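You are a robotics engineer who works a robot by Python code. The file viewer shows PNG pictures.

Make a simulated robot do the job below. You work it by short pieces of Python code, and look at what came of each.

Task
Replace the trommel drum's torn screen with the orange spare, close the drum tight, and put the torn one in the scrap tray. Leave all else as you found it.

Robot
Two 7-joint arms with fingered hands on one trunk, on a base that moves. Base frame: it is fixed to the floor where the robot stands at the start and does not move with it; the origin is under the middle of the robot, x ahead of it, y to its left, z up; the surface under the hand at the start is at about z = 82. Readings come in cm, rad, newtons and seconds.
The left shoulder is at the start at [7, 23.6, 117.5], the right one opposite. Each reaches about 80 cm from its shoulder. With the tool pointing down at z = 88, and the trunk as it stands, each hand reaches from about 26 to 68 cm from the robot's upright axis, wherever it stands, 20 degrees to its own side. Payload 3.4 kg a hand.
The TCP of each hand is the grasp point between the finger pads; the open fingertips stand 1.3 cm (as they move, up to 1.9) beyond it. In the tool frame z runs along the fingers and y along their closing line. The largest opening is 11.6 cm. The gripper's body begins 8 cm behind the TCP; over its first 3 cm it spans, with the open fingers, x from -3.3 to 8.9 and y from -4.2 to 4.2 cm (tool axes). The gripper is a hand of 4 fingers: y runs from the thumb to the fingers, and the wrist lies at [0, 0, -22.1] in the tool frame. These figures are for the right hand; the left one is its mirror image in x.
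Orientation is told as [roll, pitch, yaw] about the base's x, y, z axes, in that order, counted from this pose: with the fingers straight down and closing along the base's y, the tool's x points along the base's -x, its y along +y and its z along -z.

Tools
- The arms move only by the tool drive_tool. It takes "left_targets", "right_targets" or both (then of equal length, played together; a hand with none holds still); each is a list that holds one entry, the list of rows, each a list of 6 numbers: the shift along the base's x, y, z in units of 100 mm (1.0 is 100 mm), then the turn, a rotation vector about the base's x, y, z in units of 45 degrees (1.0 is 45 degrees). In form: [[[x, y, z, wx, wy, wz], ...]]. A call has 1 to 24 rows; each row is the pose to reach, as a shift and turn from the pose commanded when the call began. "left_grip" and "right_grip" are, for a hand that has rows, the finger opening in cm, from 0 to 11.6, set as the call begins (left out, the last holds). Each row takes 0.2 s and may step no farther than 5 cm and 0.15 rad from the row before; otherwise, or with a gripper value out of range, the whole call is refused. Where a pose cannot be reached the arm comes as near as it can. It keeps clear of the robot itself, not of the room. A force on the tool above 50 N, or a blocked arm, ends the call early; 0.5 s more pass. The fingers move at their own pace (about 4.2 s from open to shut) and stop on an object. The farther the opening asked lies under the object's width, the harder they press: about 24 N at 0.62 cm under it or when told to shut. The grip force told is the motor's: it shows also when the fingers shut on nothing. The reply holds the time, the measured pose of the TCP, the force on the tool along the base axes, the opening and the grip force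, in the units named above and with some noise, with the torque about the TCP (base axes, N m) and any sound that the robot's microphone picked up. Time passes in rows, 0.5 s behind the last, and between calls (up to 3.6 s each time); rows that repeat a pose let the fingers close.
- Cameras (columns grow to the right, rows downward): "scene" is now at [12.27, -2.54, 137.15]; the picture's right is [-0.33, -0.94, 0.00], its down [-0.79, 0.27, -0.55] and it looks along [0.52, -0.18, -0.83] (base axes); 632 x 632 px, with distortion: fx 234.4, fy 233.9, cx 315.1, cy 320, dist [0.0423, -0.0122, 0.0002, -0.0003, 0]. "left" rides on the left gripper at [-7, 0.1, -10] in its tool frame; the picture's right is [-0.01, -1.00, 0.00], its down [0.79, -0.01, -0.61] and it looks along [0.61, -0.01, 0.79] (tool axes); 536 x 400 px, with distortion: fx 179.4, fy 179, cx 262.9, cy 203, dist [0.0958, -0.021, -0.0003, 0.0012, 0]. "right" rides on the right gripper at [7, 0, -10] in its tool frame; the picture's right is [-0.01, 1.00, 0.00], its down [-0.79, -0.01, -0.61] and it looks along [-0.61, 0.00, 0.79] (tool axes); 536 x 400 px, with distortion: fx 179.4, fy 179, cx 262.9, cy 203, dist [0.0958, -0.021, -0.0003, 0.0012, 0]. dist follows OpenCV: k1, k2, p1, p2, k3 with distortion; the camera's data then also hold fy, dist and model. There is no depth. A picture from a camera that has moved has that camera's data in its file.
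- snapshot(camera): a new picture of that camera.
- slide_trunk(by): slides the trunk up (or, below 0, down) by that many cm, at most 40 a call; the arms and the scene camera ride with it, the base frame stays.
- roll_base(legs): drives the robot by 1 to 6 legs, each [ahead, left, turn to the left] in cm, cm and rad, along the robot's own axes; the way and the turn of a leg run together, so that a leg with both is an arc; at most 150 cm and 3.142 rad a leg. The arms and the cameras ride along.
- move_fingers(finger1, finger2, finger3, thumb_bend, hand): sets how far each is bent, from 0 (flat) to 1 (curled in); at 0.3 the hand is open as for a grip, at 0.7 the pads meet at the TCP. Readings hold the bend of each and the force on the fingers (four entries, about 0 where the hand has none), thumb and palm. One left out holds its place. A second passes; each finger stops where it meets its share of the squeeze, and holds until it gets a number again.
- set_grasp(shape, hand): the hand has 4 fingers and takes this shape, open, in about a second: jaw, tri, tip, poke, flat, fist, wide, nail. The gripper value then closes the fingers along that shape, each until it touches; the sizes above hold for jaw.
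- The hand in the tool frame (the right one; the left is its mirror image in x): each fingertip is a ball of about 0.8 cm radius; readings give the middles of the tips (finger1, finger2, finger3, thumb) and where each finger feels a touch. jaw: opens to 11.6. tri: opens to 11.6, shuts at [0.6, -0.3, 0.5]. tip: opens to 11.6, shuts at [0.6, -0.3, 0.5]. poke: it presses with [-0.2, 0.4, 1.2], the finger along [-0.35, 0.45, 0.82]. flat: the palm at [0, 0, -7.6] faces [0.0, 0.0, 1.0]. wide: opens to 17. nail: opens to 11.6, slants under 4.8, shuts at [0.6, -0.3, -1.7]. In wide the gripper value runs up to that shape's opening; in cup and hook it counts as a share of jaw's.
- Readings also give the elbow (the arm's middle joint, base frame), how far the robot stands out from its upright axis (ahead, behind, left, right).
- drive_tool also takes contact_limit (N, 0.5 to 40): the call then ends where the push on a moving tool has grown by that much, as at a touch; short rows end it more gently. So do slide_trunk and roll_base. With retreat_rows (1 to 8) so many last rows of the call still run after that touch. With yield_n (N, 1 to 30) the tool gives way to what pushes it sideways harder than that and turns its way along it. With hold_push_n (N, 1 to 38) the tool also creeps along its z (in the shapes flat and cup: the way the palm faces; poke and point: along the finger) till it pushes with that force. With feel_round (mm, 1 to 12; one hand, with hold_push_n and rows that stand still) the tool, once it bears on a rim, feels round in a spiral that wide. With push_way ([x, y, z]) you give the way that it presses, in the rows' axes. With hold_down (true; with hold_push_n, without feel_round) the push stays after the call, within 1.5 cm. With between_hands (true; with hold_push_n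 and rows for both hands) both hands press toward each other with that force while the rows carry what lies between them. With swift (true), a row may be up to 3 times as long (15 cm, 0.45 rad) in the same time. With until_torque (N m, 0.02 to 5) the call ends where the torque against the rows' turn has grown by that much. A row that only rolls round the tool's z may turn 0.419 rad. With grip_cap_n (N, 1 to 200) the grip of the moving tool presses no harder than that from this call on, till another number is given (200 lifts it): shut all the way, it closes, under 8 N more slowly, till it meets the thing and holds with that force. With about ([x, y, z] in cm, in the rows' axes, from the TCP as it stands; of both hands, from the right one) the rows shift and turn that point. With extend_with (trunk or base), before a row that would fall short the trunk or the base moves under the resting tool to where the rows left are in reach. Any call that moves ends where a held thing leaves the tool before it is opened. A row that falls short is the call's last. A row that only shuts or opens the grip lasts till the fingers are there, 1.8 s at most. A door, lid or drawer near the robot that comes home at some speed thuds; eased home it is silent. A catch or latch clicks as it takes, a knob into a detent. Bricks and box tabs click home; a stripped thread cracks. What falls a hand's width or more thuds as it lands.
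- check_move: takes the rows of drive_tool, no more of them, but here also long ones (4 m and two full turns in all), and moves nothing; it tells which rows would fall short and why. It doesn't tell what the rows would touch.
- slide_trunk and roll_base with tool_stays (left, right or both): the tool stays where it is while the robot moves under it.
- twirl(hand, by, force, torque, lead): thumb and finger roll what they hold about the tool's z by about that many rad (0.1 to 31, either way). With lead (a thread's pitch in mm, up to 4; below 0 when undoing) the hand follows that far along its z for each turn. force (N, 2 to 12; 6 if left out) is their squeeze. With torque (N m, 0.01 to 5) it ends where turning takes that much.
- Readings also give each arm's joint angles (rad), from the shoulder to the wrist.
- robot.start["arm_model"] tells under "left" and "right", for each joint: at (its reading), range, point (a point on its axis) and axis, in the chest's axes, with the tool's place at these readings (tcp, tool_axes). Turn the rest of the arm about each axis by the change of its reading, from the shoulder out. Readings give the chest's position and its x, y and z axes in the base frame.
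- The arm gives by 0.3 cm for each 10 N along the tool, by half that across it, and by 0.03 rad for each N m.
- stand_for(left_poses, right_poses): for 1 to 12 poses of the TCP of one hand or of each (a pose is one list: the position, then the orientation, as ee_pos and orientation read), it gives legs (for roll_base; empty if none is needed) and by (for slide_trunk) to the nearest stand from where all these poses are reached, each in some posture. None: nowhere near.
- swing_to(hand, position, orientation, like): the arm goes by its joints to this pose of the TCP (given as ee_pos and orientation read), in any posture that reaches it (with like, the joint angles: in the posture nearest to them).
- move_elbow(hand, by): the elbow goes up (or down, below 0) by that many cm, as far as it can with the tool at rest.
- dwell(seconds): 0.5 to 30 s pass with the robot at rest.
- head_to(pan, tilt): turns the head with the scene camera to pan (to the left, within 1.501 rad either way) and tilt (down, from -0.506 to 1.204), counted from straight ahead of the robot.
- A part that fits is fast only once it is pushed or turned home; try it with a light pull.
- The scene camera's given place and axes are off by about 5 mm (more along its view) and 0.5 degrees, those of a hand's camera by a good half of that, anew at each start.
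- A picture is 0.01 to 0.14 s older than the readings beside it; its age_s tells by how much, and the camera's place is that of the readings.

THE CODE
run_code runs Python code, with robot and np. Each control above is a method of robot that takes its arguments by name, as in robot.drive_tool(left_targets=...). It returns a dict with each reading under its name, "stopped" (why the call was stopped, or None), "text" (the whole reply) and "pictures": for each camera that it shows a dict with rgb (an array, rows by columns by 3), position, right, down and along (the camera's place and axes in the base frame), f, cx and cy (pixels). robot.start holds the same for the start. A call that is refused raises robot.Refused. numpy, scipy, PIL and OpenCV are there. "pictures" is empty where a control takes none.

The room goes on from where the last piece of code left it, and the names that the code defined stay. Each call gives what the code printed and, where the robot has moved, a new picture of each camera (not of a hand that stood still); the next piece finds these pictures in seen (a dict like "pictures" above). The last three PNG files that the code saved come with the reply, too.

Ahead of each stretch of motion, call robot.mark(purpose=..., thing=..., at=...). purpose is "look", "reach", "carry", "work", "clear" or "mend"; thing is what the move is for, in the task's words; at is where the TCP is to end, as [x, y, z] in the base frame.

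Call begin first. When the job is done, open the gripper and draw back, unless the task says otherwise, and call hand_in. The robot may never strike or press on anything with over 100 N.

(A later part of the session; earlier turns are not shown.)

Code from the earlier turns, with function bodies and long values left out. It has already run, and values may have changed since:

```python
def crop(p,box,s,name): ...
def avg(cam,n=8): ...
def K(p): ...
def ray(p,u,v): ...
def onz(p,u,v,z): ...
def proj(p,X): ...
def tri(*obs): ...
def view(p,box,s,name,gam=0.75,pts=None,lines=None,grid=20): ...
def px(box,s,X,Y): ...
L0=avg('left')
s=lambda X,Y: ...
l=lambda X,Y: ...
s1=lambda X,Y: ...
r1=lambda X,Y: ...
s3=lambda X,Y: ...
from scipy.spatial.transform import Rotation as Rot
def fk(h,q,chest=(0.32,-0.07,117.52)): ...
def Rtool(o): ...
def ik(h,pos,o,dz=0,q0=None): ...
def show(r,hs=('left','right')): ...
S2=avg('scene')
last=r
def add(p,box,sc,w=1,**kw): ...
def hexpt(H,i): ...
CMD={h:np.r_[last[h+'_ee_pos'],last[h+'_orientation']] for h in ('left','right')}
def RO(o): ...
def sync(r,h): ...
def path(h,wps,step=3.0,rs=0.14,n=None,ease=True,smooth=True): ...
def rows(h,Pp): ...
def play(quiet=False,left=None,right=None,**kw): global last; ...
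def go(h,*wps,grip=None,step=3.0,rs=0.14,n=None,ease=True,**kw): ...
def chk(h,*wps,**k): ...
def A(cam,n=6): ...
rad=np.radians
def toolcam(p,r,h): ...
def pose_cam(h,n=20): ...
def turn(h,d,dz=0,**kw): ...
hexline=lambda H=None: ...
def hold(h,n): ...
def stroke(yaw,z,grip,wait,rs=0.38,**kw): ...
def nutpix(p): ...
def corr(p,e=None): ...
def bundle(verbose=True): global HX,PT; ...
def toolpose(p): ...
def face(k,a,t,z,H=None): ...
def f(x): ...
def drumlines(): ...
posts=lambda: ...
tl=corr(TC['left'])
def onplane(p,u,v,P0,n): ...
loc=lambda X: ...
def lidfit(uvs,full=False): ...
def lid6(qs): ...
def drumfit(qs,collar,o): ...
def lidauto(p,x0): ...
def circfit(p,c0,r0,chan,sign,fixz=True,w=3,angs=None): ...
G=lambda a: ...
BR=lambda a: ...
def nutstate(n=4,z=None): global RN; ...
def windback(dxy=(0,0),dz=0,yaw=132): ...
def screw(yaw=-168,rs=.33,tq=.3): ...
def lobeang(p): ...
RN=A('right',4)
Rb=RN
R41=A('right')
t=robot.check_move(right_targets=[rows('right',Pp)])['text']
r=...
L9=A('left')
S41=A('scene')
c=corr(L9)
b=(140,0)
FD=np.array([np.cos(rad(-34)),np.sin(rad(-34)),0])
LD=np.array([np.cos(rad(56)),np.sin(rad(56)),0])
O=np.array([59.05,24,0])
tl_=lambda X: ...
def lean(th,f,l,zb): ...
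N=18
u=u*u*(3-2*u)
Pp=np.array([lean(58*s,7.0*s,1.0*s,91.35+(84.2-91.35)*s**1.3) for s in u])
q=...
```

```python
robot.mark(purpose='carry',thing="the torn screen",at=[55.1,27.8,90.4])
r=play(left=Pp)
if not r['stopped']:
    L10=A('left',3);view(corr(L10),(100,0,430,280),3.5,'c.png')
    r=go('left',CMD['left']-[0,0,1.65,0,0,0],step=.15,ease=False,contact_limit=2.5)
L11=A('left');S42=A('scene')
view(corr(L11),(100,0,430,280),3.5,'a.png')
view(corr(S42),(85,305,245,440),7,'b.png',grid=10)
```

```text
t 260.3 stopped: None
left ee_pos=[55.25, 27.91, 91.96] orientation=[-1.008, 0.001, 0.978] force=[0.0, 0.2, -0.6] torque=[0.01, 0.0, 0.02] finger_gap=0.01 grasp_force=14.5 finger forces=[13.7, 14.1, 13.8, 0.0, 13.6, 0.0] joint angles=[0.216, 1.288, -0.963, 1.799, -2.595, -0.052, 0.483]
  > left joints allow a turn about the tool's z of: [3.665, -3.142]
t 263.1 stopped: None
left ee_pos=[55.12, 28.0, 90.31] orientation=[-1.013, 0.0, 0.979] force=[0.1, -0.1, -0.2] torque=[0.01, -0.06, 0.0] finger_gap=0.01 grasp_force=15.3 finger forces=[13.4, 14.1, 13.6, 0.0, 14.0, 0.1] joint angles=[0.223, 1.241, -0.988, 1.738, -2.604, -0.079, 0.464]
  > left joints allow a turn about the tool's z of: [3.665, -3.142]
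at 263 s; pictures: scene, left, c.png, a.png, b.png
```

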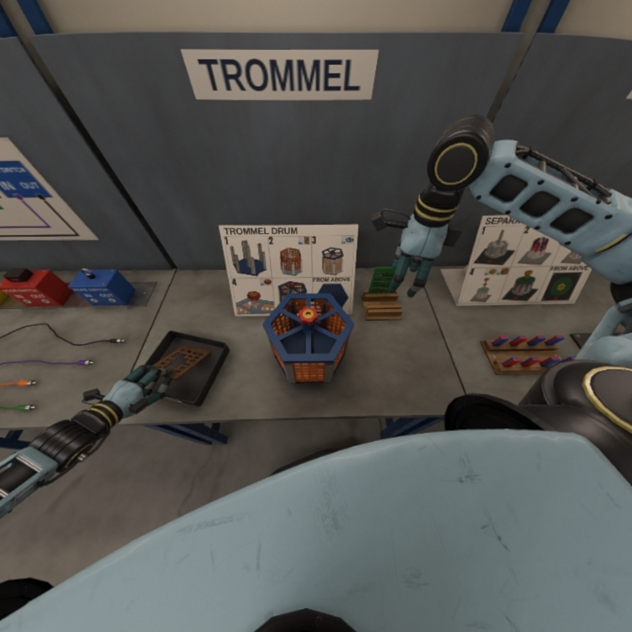

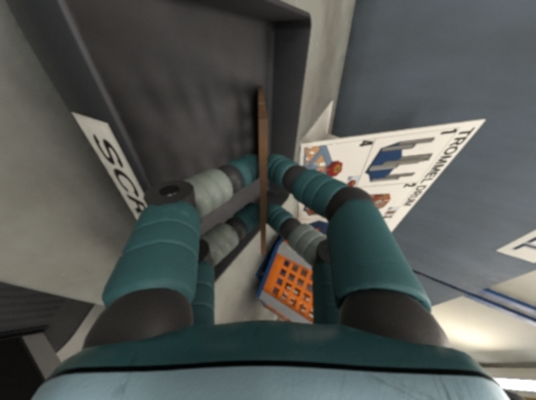

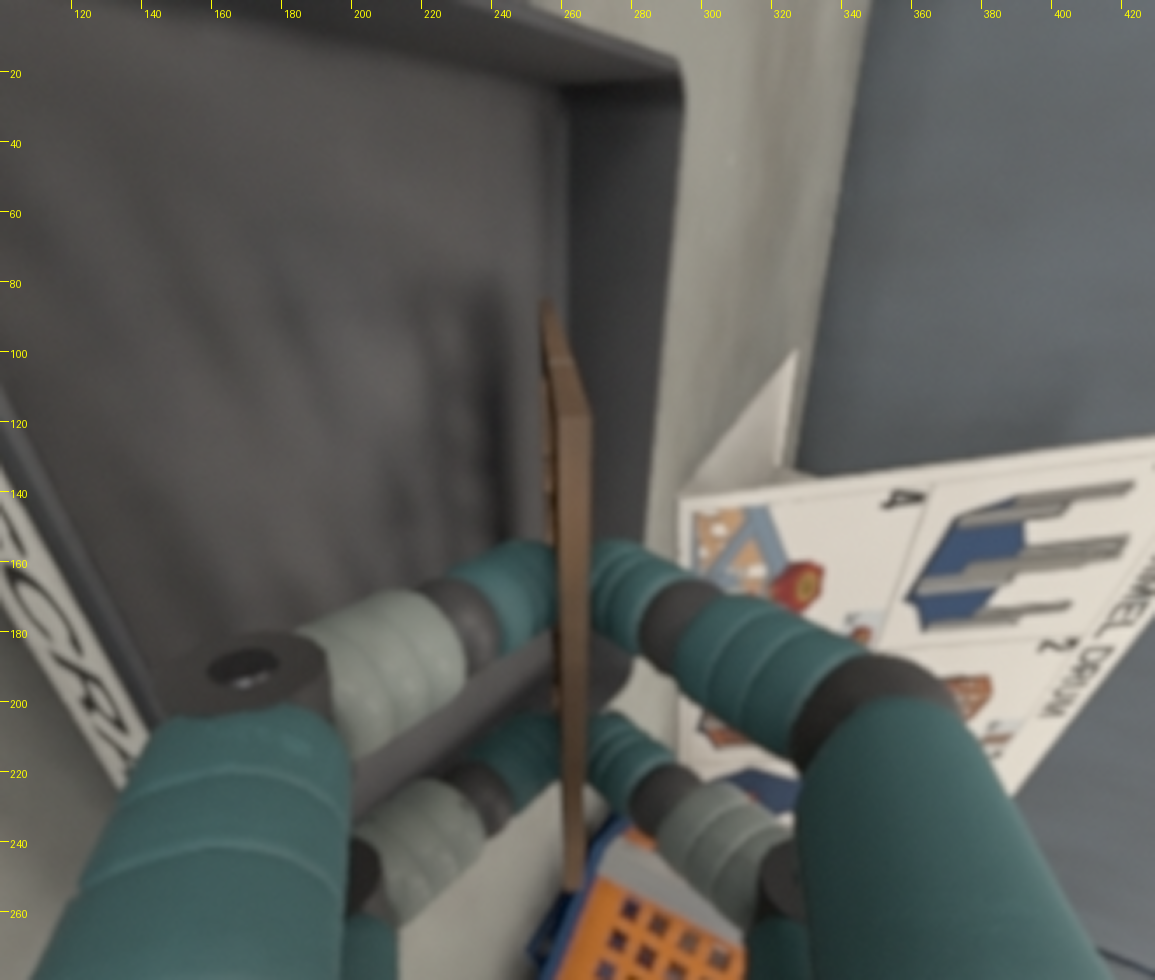

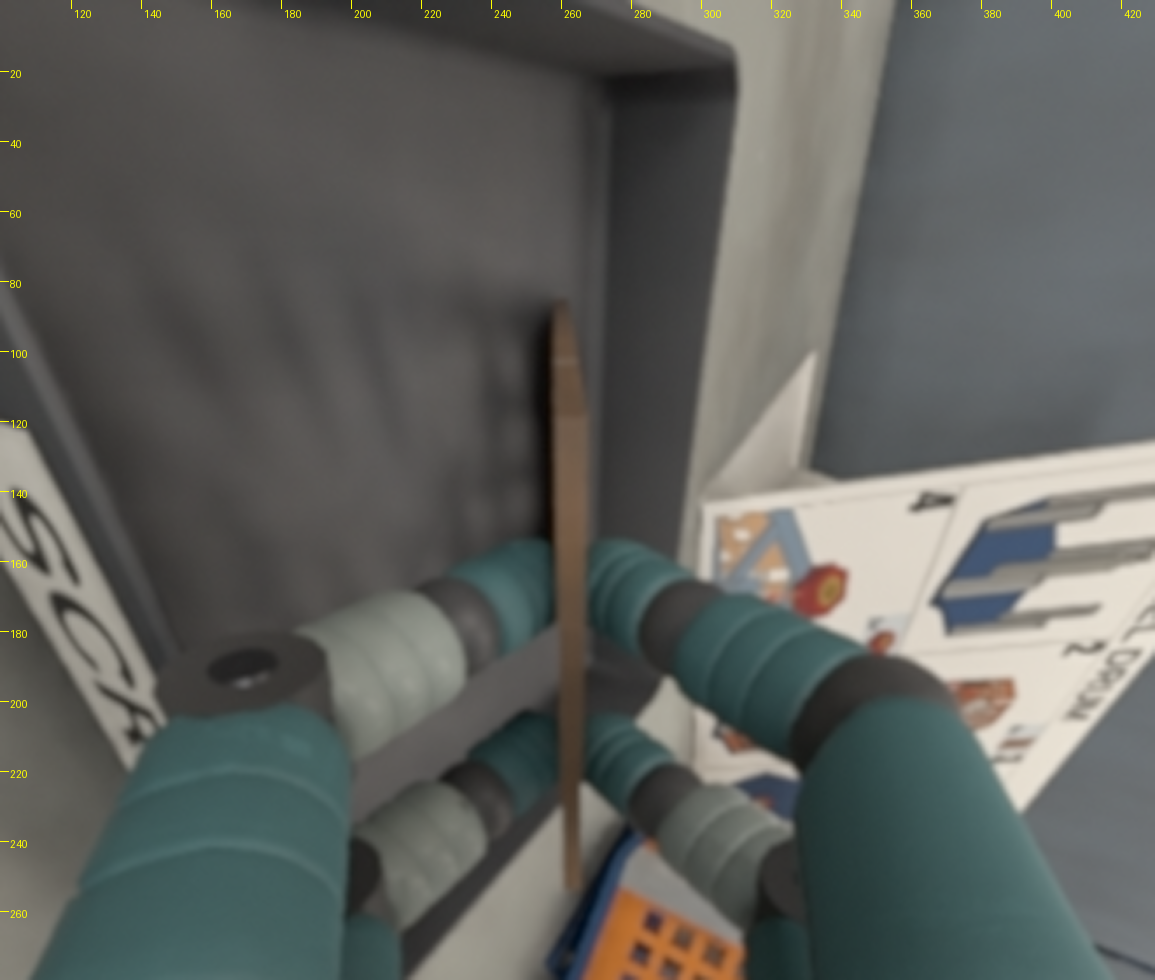

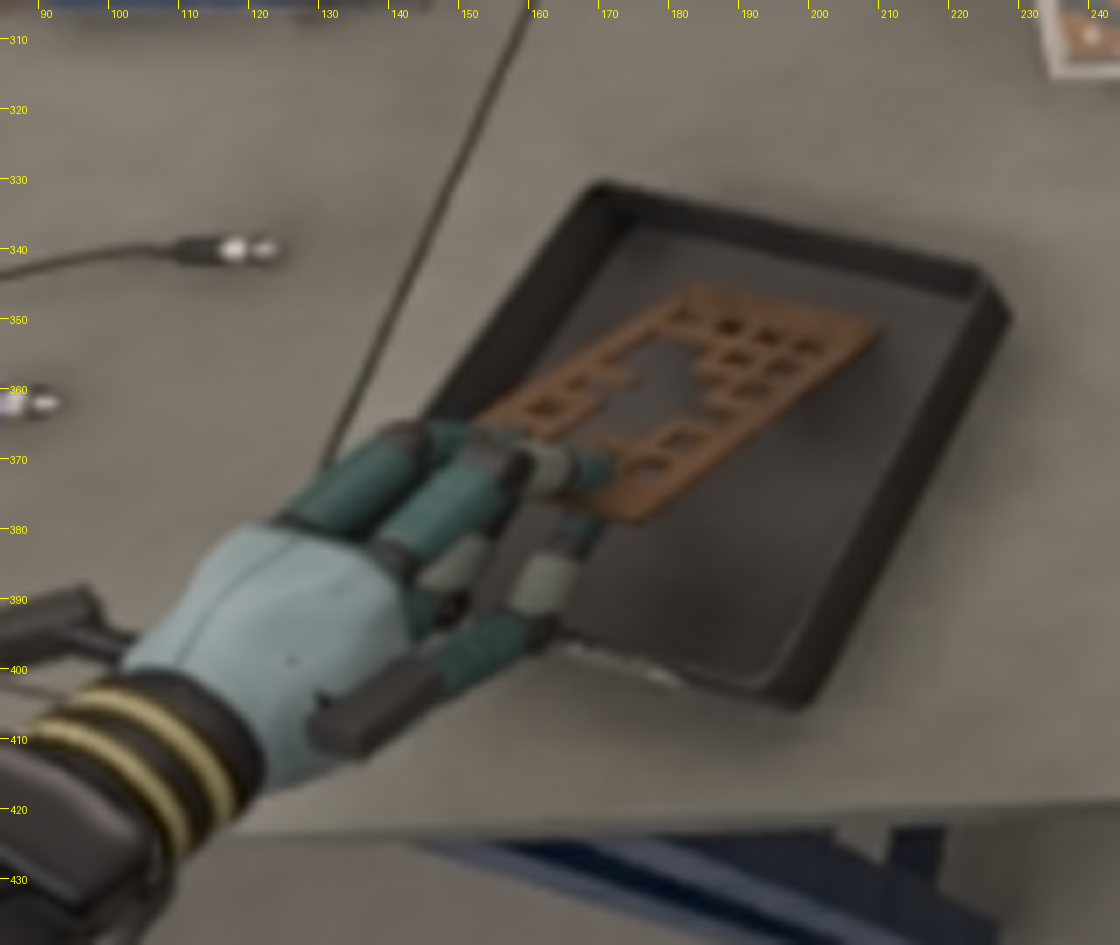

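```python
robot.mark(purpose='clear',thing="the torn screen",at=[52,29.5,104])
def lowtip(th,f,z,g):
    R=Rot.from_rotvec(-LD*rad(th))*RO([0,0,rad(56)]);o=R.as_euler('xyz')
    return np.r_[O+FD*f+LD*1.0+[0,0,z]-Rtool(o)@[0,.8+g/2,.45],o]
t0=tl_(CMD['left'][:3]+Rtool(CMD['left'][3:])@[0,.8,.45]);print(t0)
Pp=[lowtip(58-32*s,t0[0]-.3*s,t0[2]+(87.7-t0[2])*s,6*s) for s in np.linspace(0,1,12)[1:]]
Pp+=[lowtip(26-6*s,t0[0]-.3-4.2*s,87.7+.3*s,6) for s in np.linspace(0,1,7)[1:]]
t=robot.check_move(left_targets=[rows('left',Pp)])['text'];print(t)
if t.startswith('every'): r=play(left=Pp,left_grip=6)
L12=A('left');S43=A('scene')
view(corr(L12),(100,0,430,280),3.5,'a.png')
view(corr(S43),(85,305,245,440),7,'b.png',grid=10)
```

```text
[-5.424  1.    89.37 ]
every row is in reach
left fingertips at the last pose, as now bent (base frame): [[54.8, 30.4, 89.1], [52.7, 27.3, 89.1], [53.8, 26.5, 89.6], [55.9, 29.7, 89.5]]
t 266.9 stopped: None
left ee_pos=[54.15, 28.45, 89.79] orientation=[-0.35, 0.003, 0.979] force=[0.5, -0.6, -0.7] torque=[0.01, 0.01, 0.01] finger_gap=6.01 grasp_force=0.1 finger forces=[0.0, 0.0, 0.0, 0.0, 0.0, 0.1] joint angles=[1.129, 1.175, -1.709, 1.789, -1.936, 0.738, 0.143]
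  > left joints allow a turn about the tool's z of: [3.142, -2.967]
at 267 s; pictures: scene, left, a.png, b.png
```

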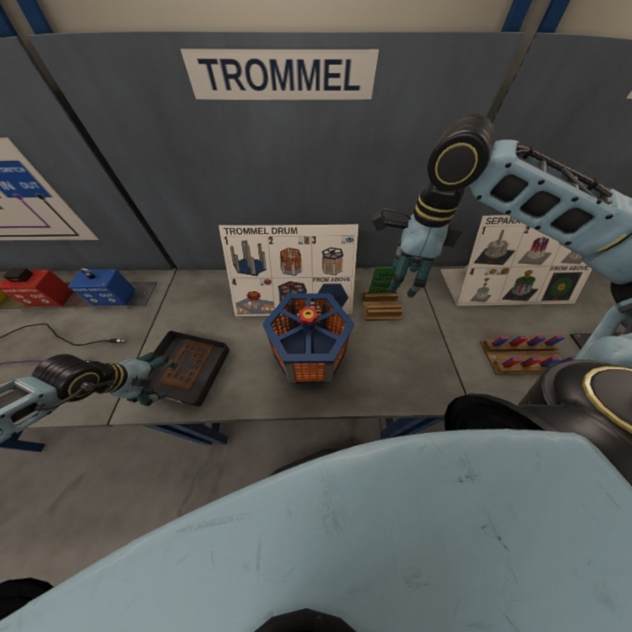

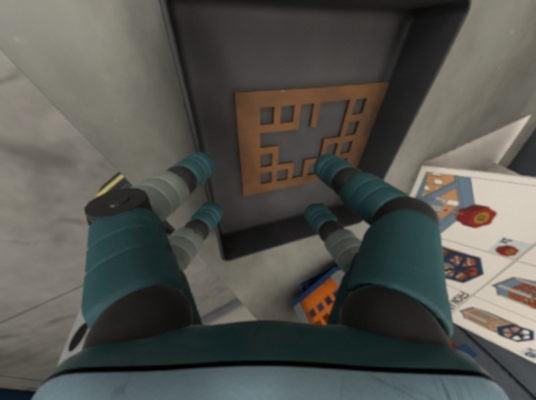

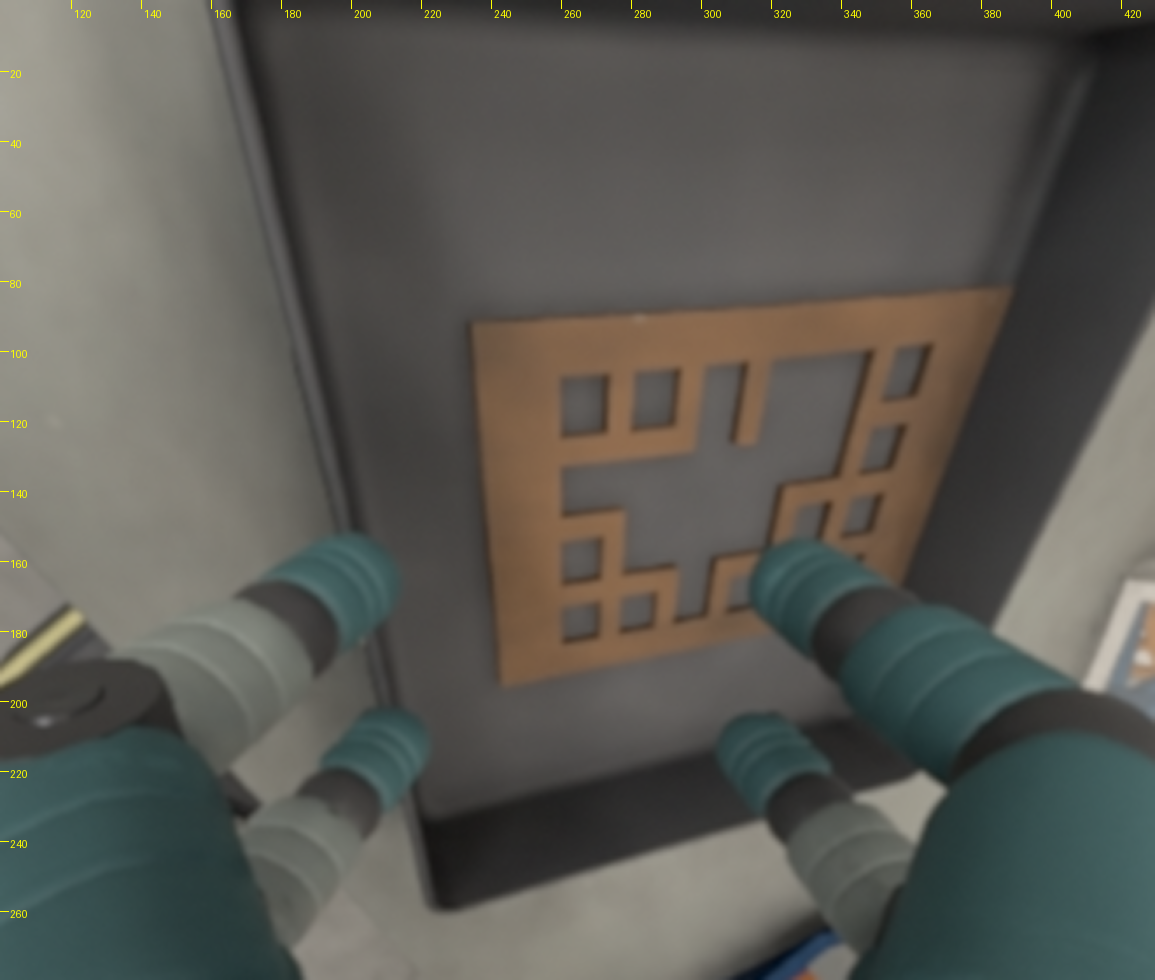

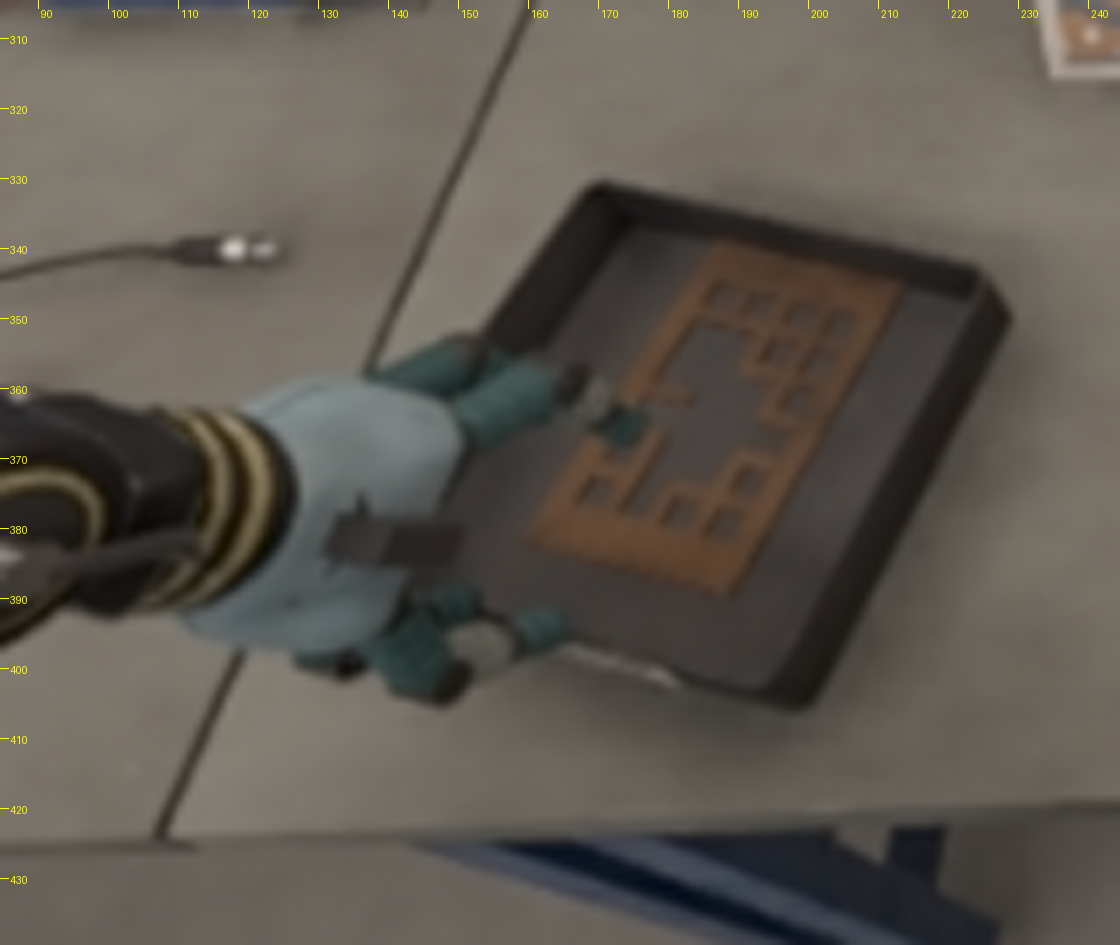

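```python
r=go('left',[50,30,106,0,0,rad(56)],grip=9)
S44=A('scene',10)
view(corr(S44),(100,215,460,430),3.3,'a.png',lines=None)
view(corr(S2),(100,215,460,430),3.3,'b.png')
view(corr(S44),(255,285,360,390),9,'c.png',lines=hexline(),pts=[PT['knob']])
```

```text
t 268.7 stopped: None
left ee_pos=[49.88, 30.07, 106.19] orientation=[-0.004, 0.004, 0.979] force=[0.0, -0.6, 0.4] torque=[0.02, 0.0, -0.03] finger_gap=9.13 grasp_force=0.0 finger forces=[0.0, 0.0, 0.1, 0.0, 0.1, 0.0] joint angles=[1.489, 1.248, -1.58, 1.993, -1.628, 1.497, 0.154]
  > left joints allow a turn about the tool's z of: [3.142, -2.793]
at 269 s; pictures: scene, left, a.png, b.png, c.png
```

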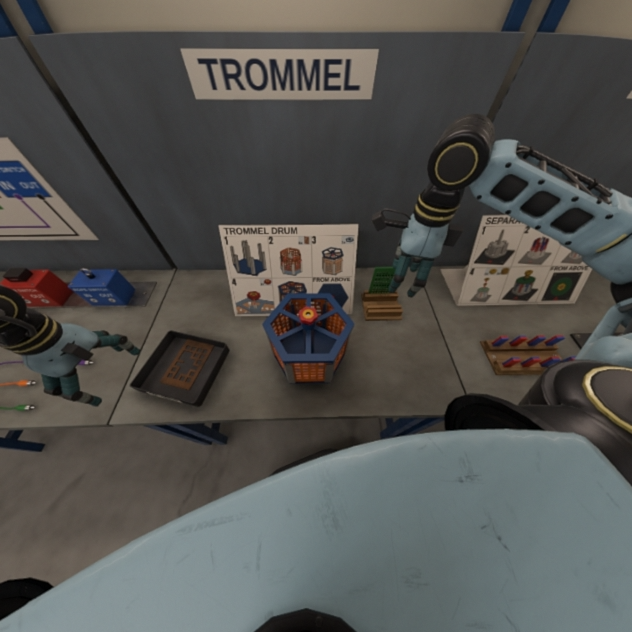

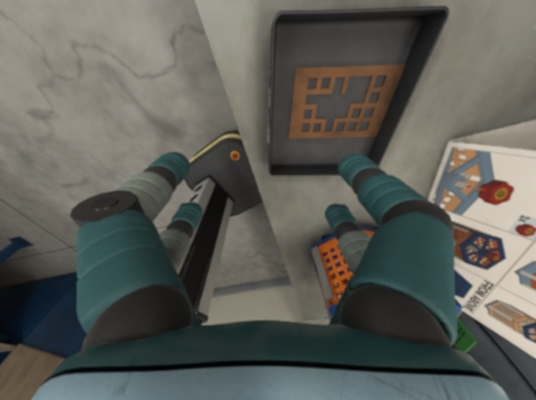

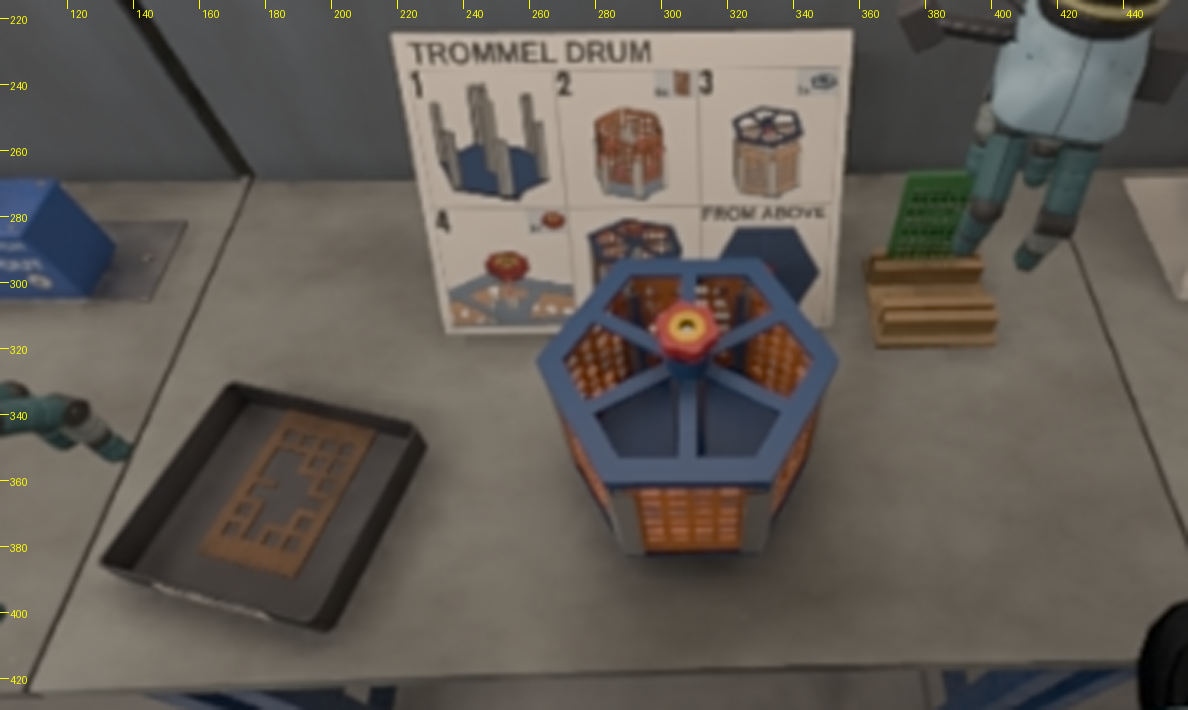

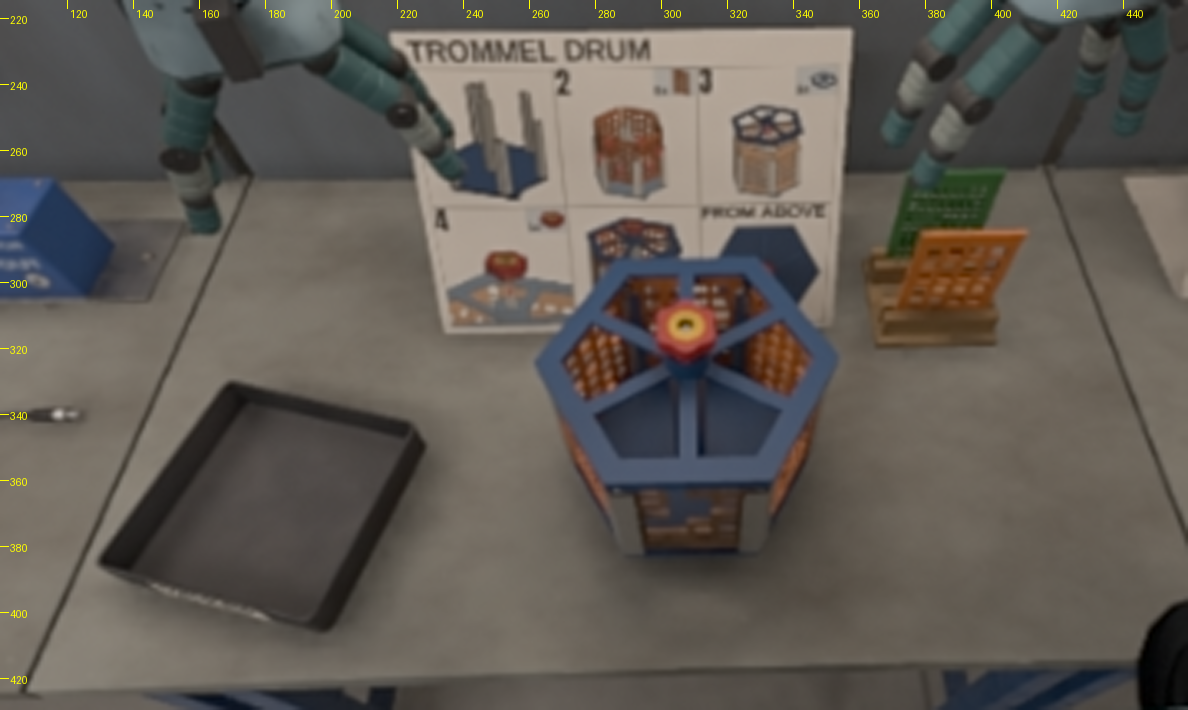

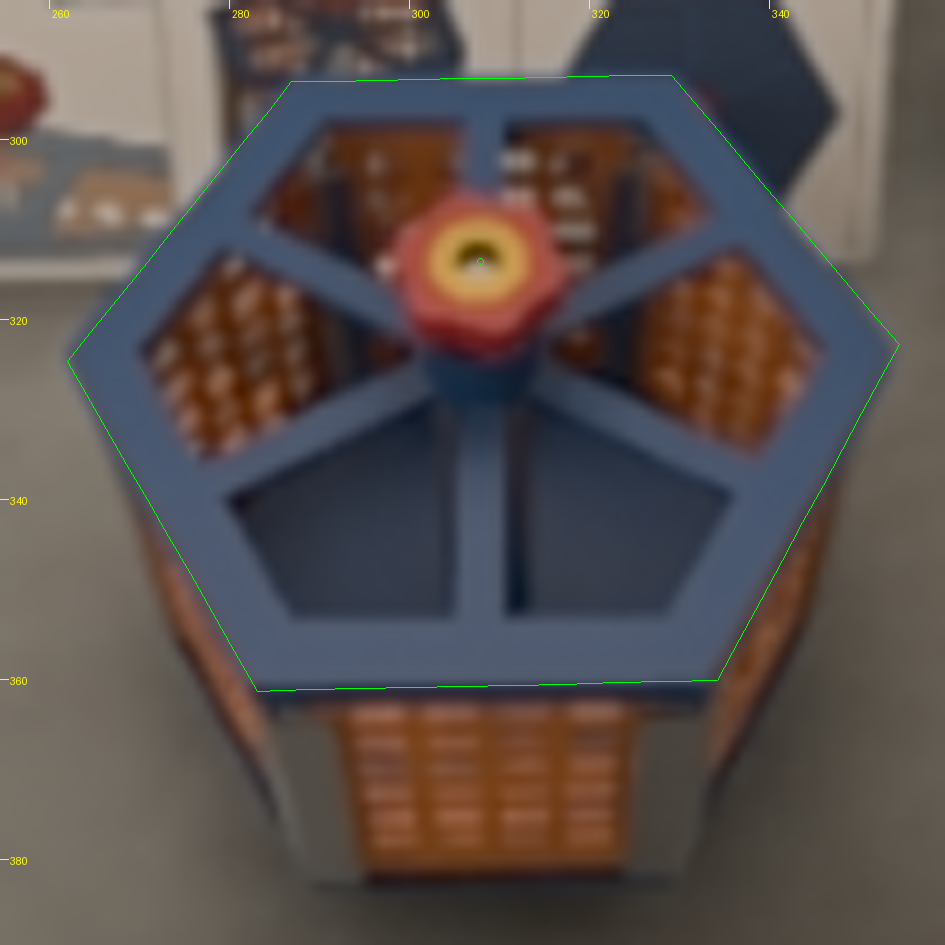

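Request:
hand_in()

```text
Handed in.
```

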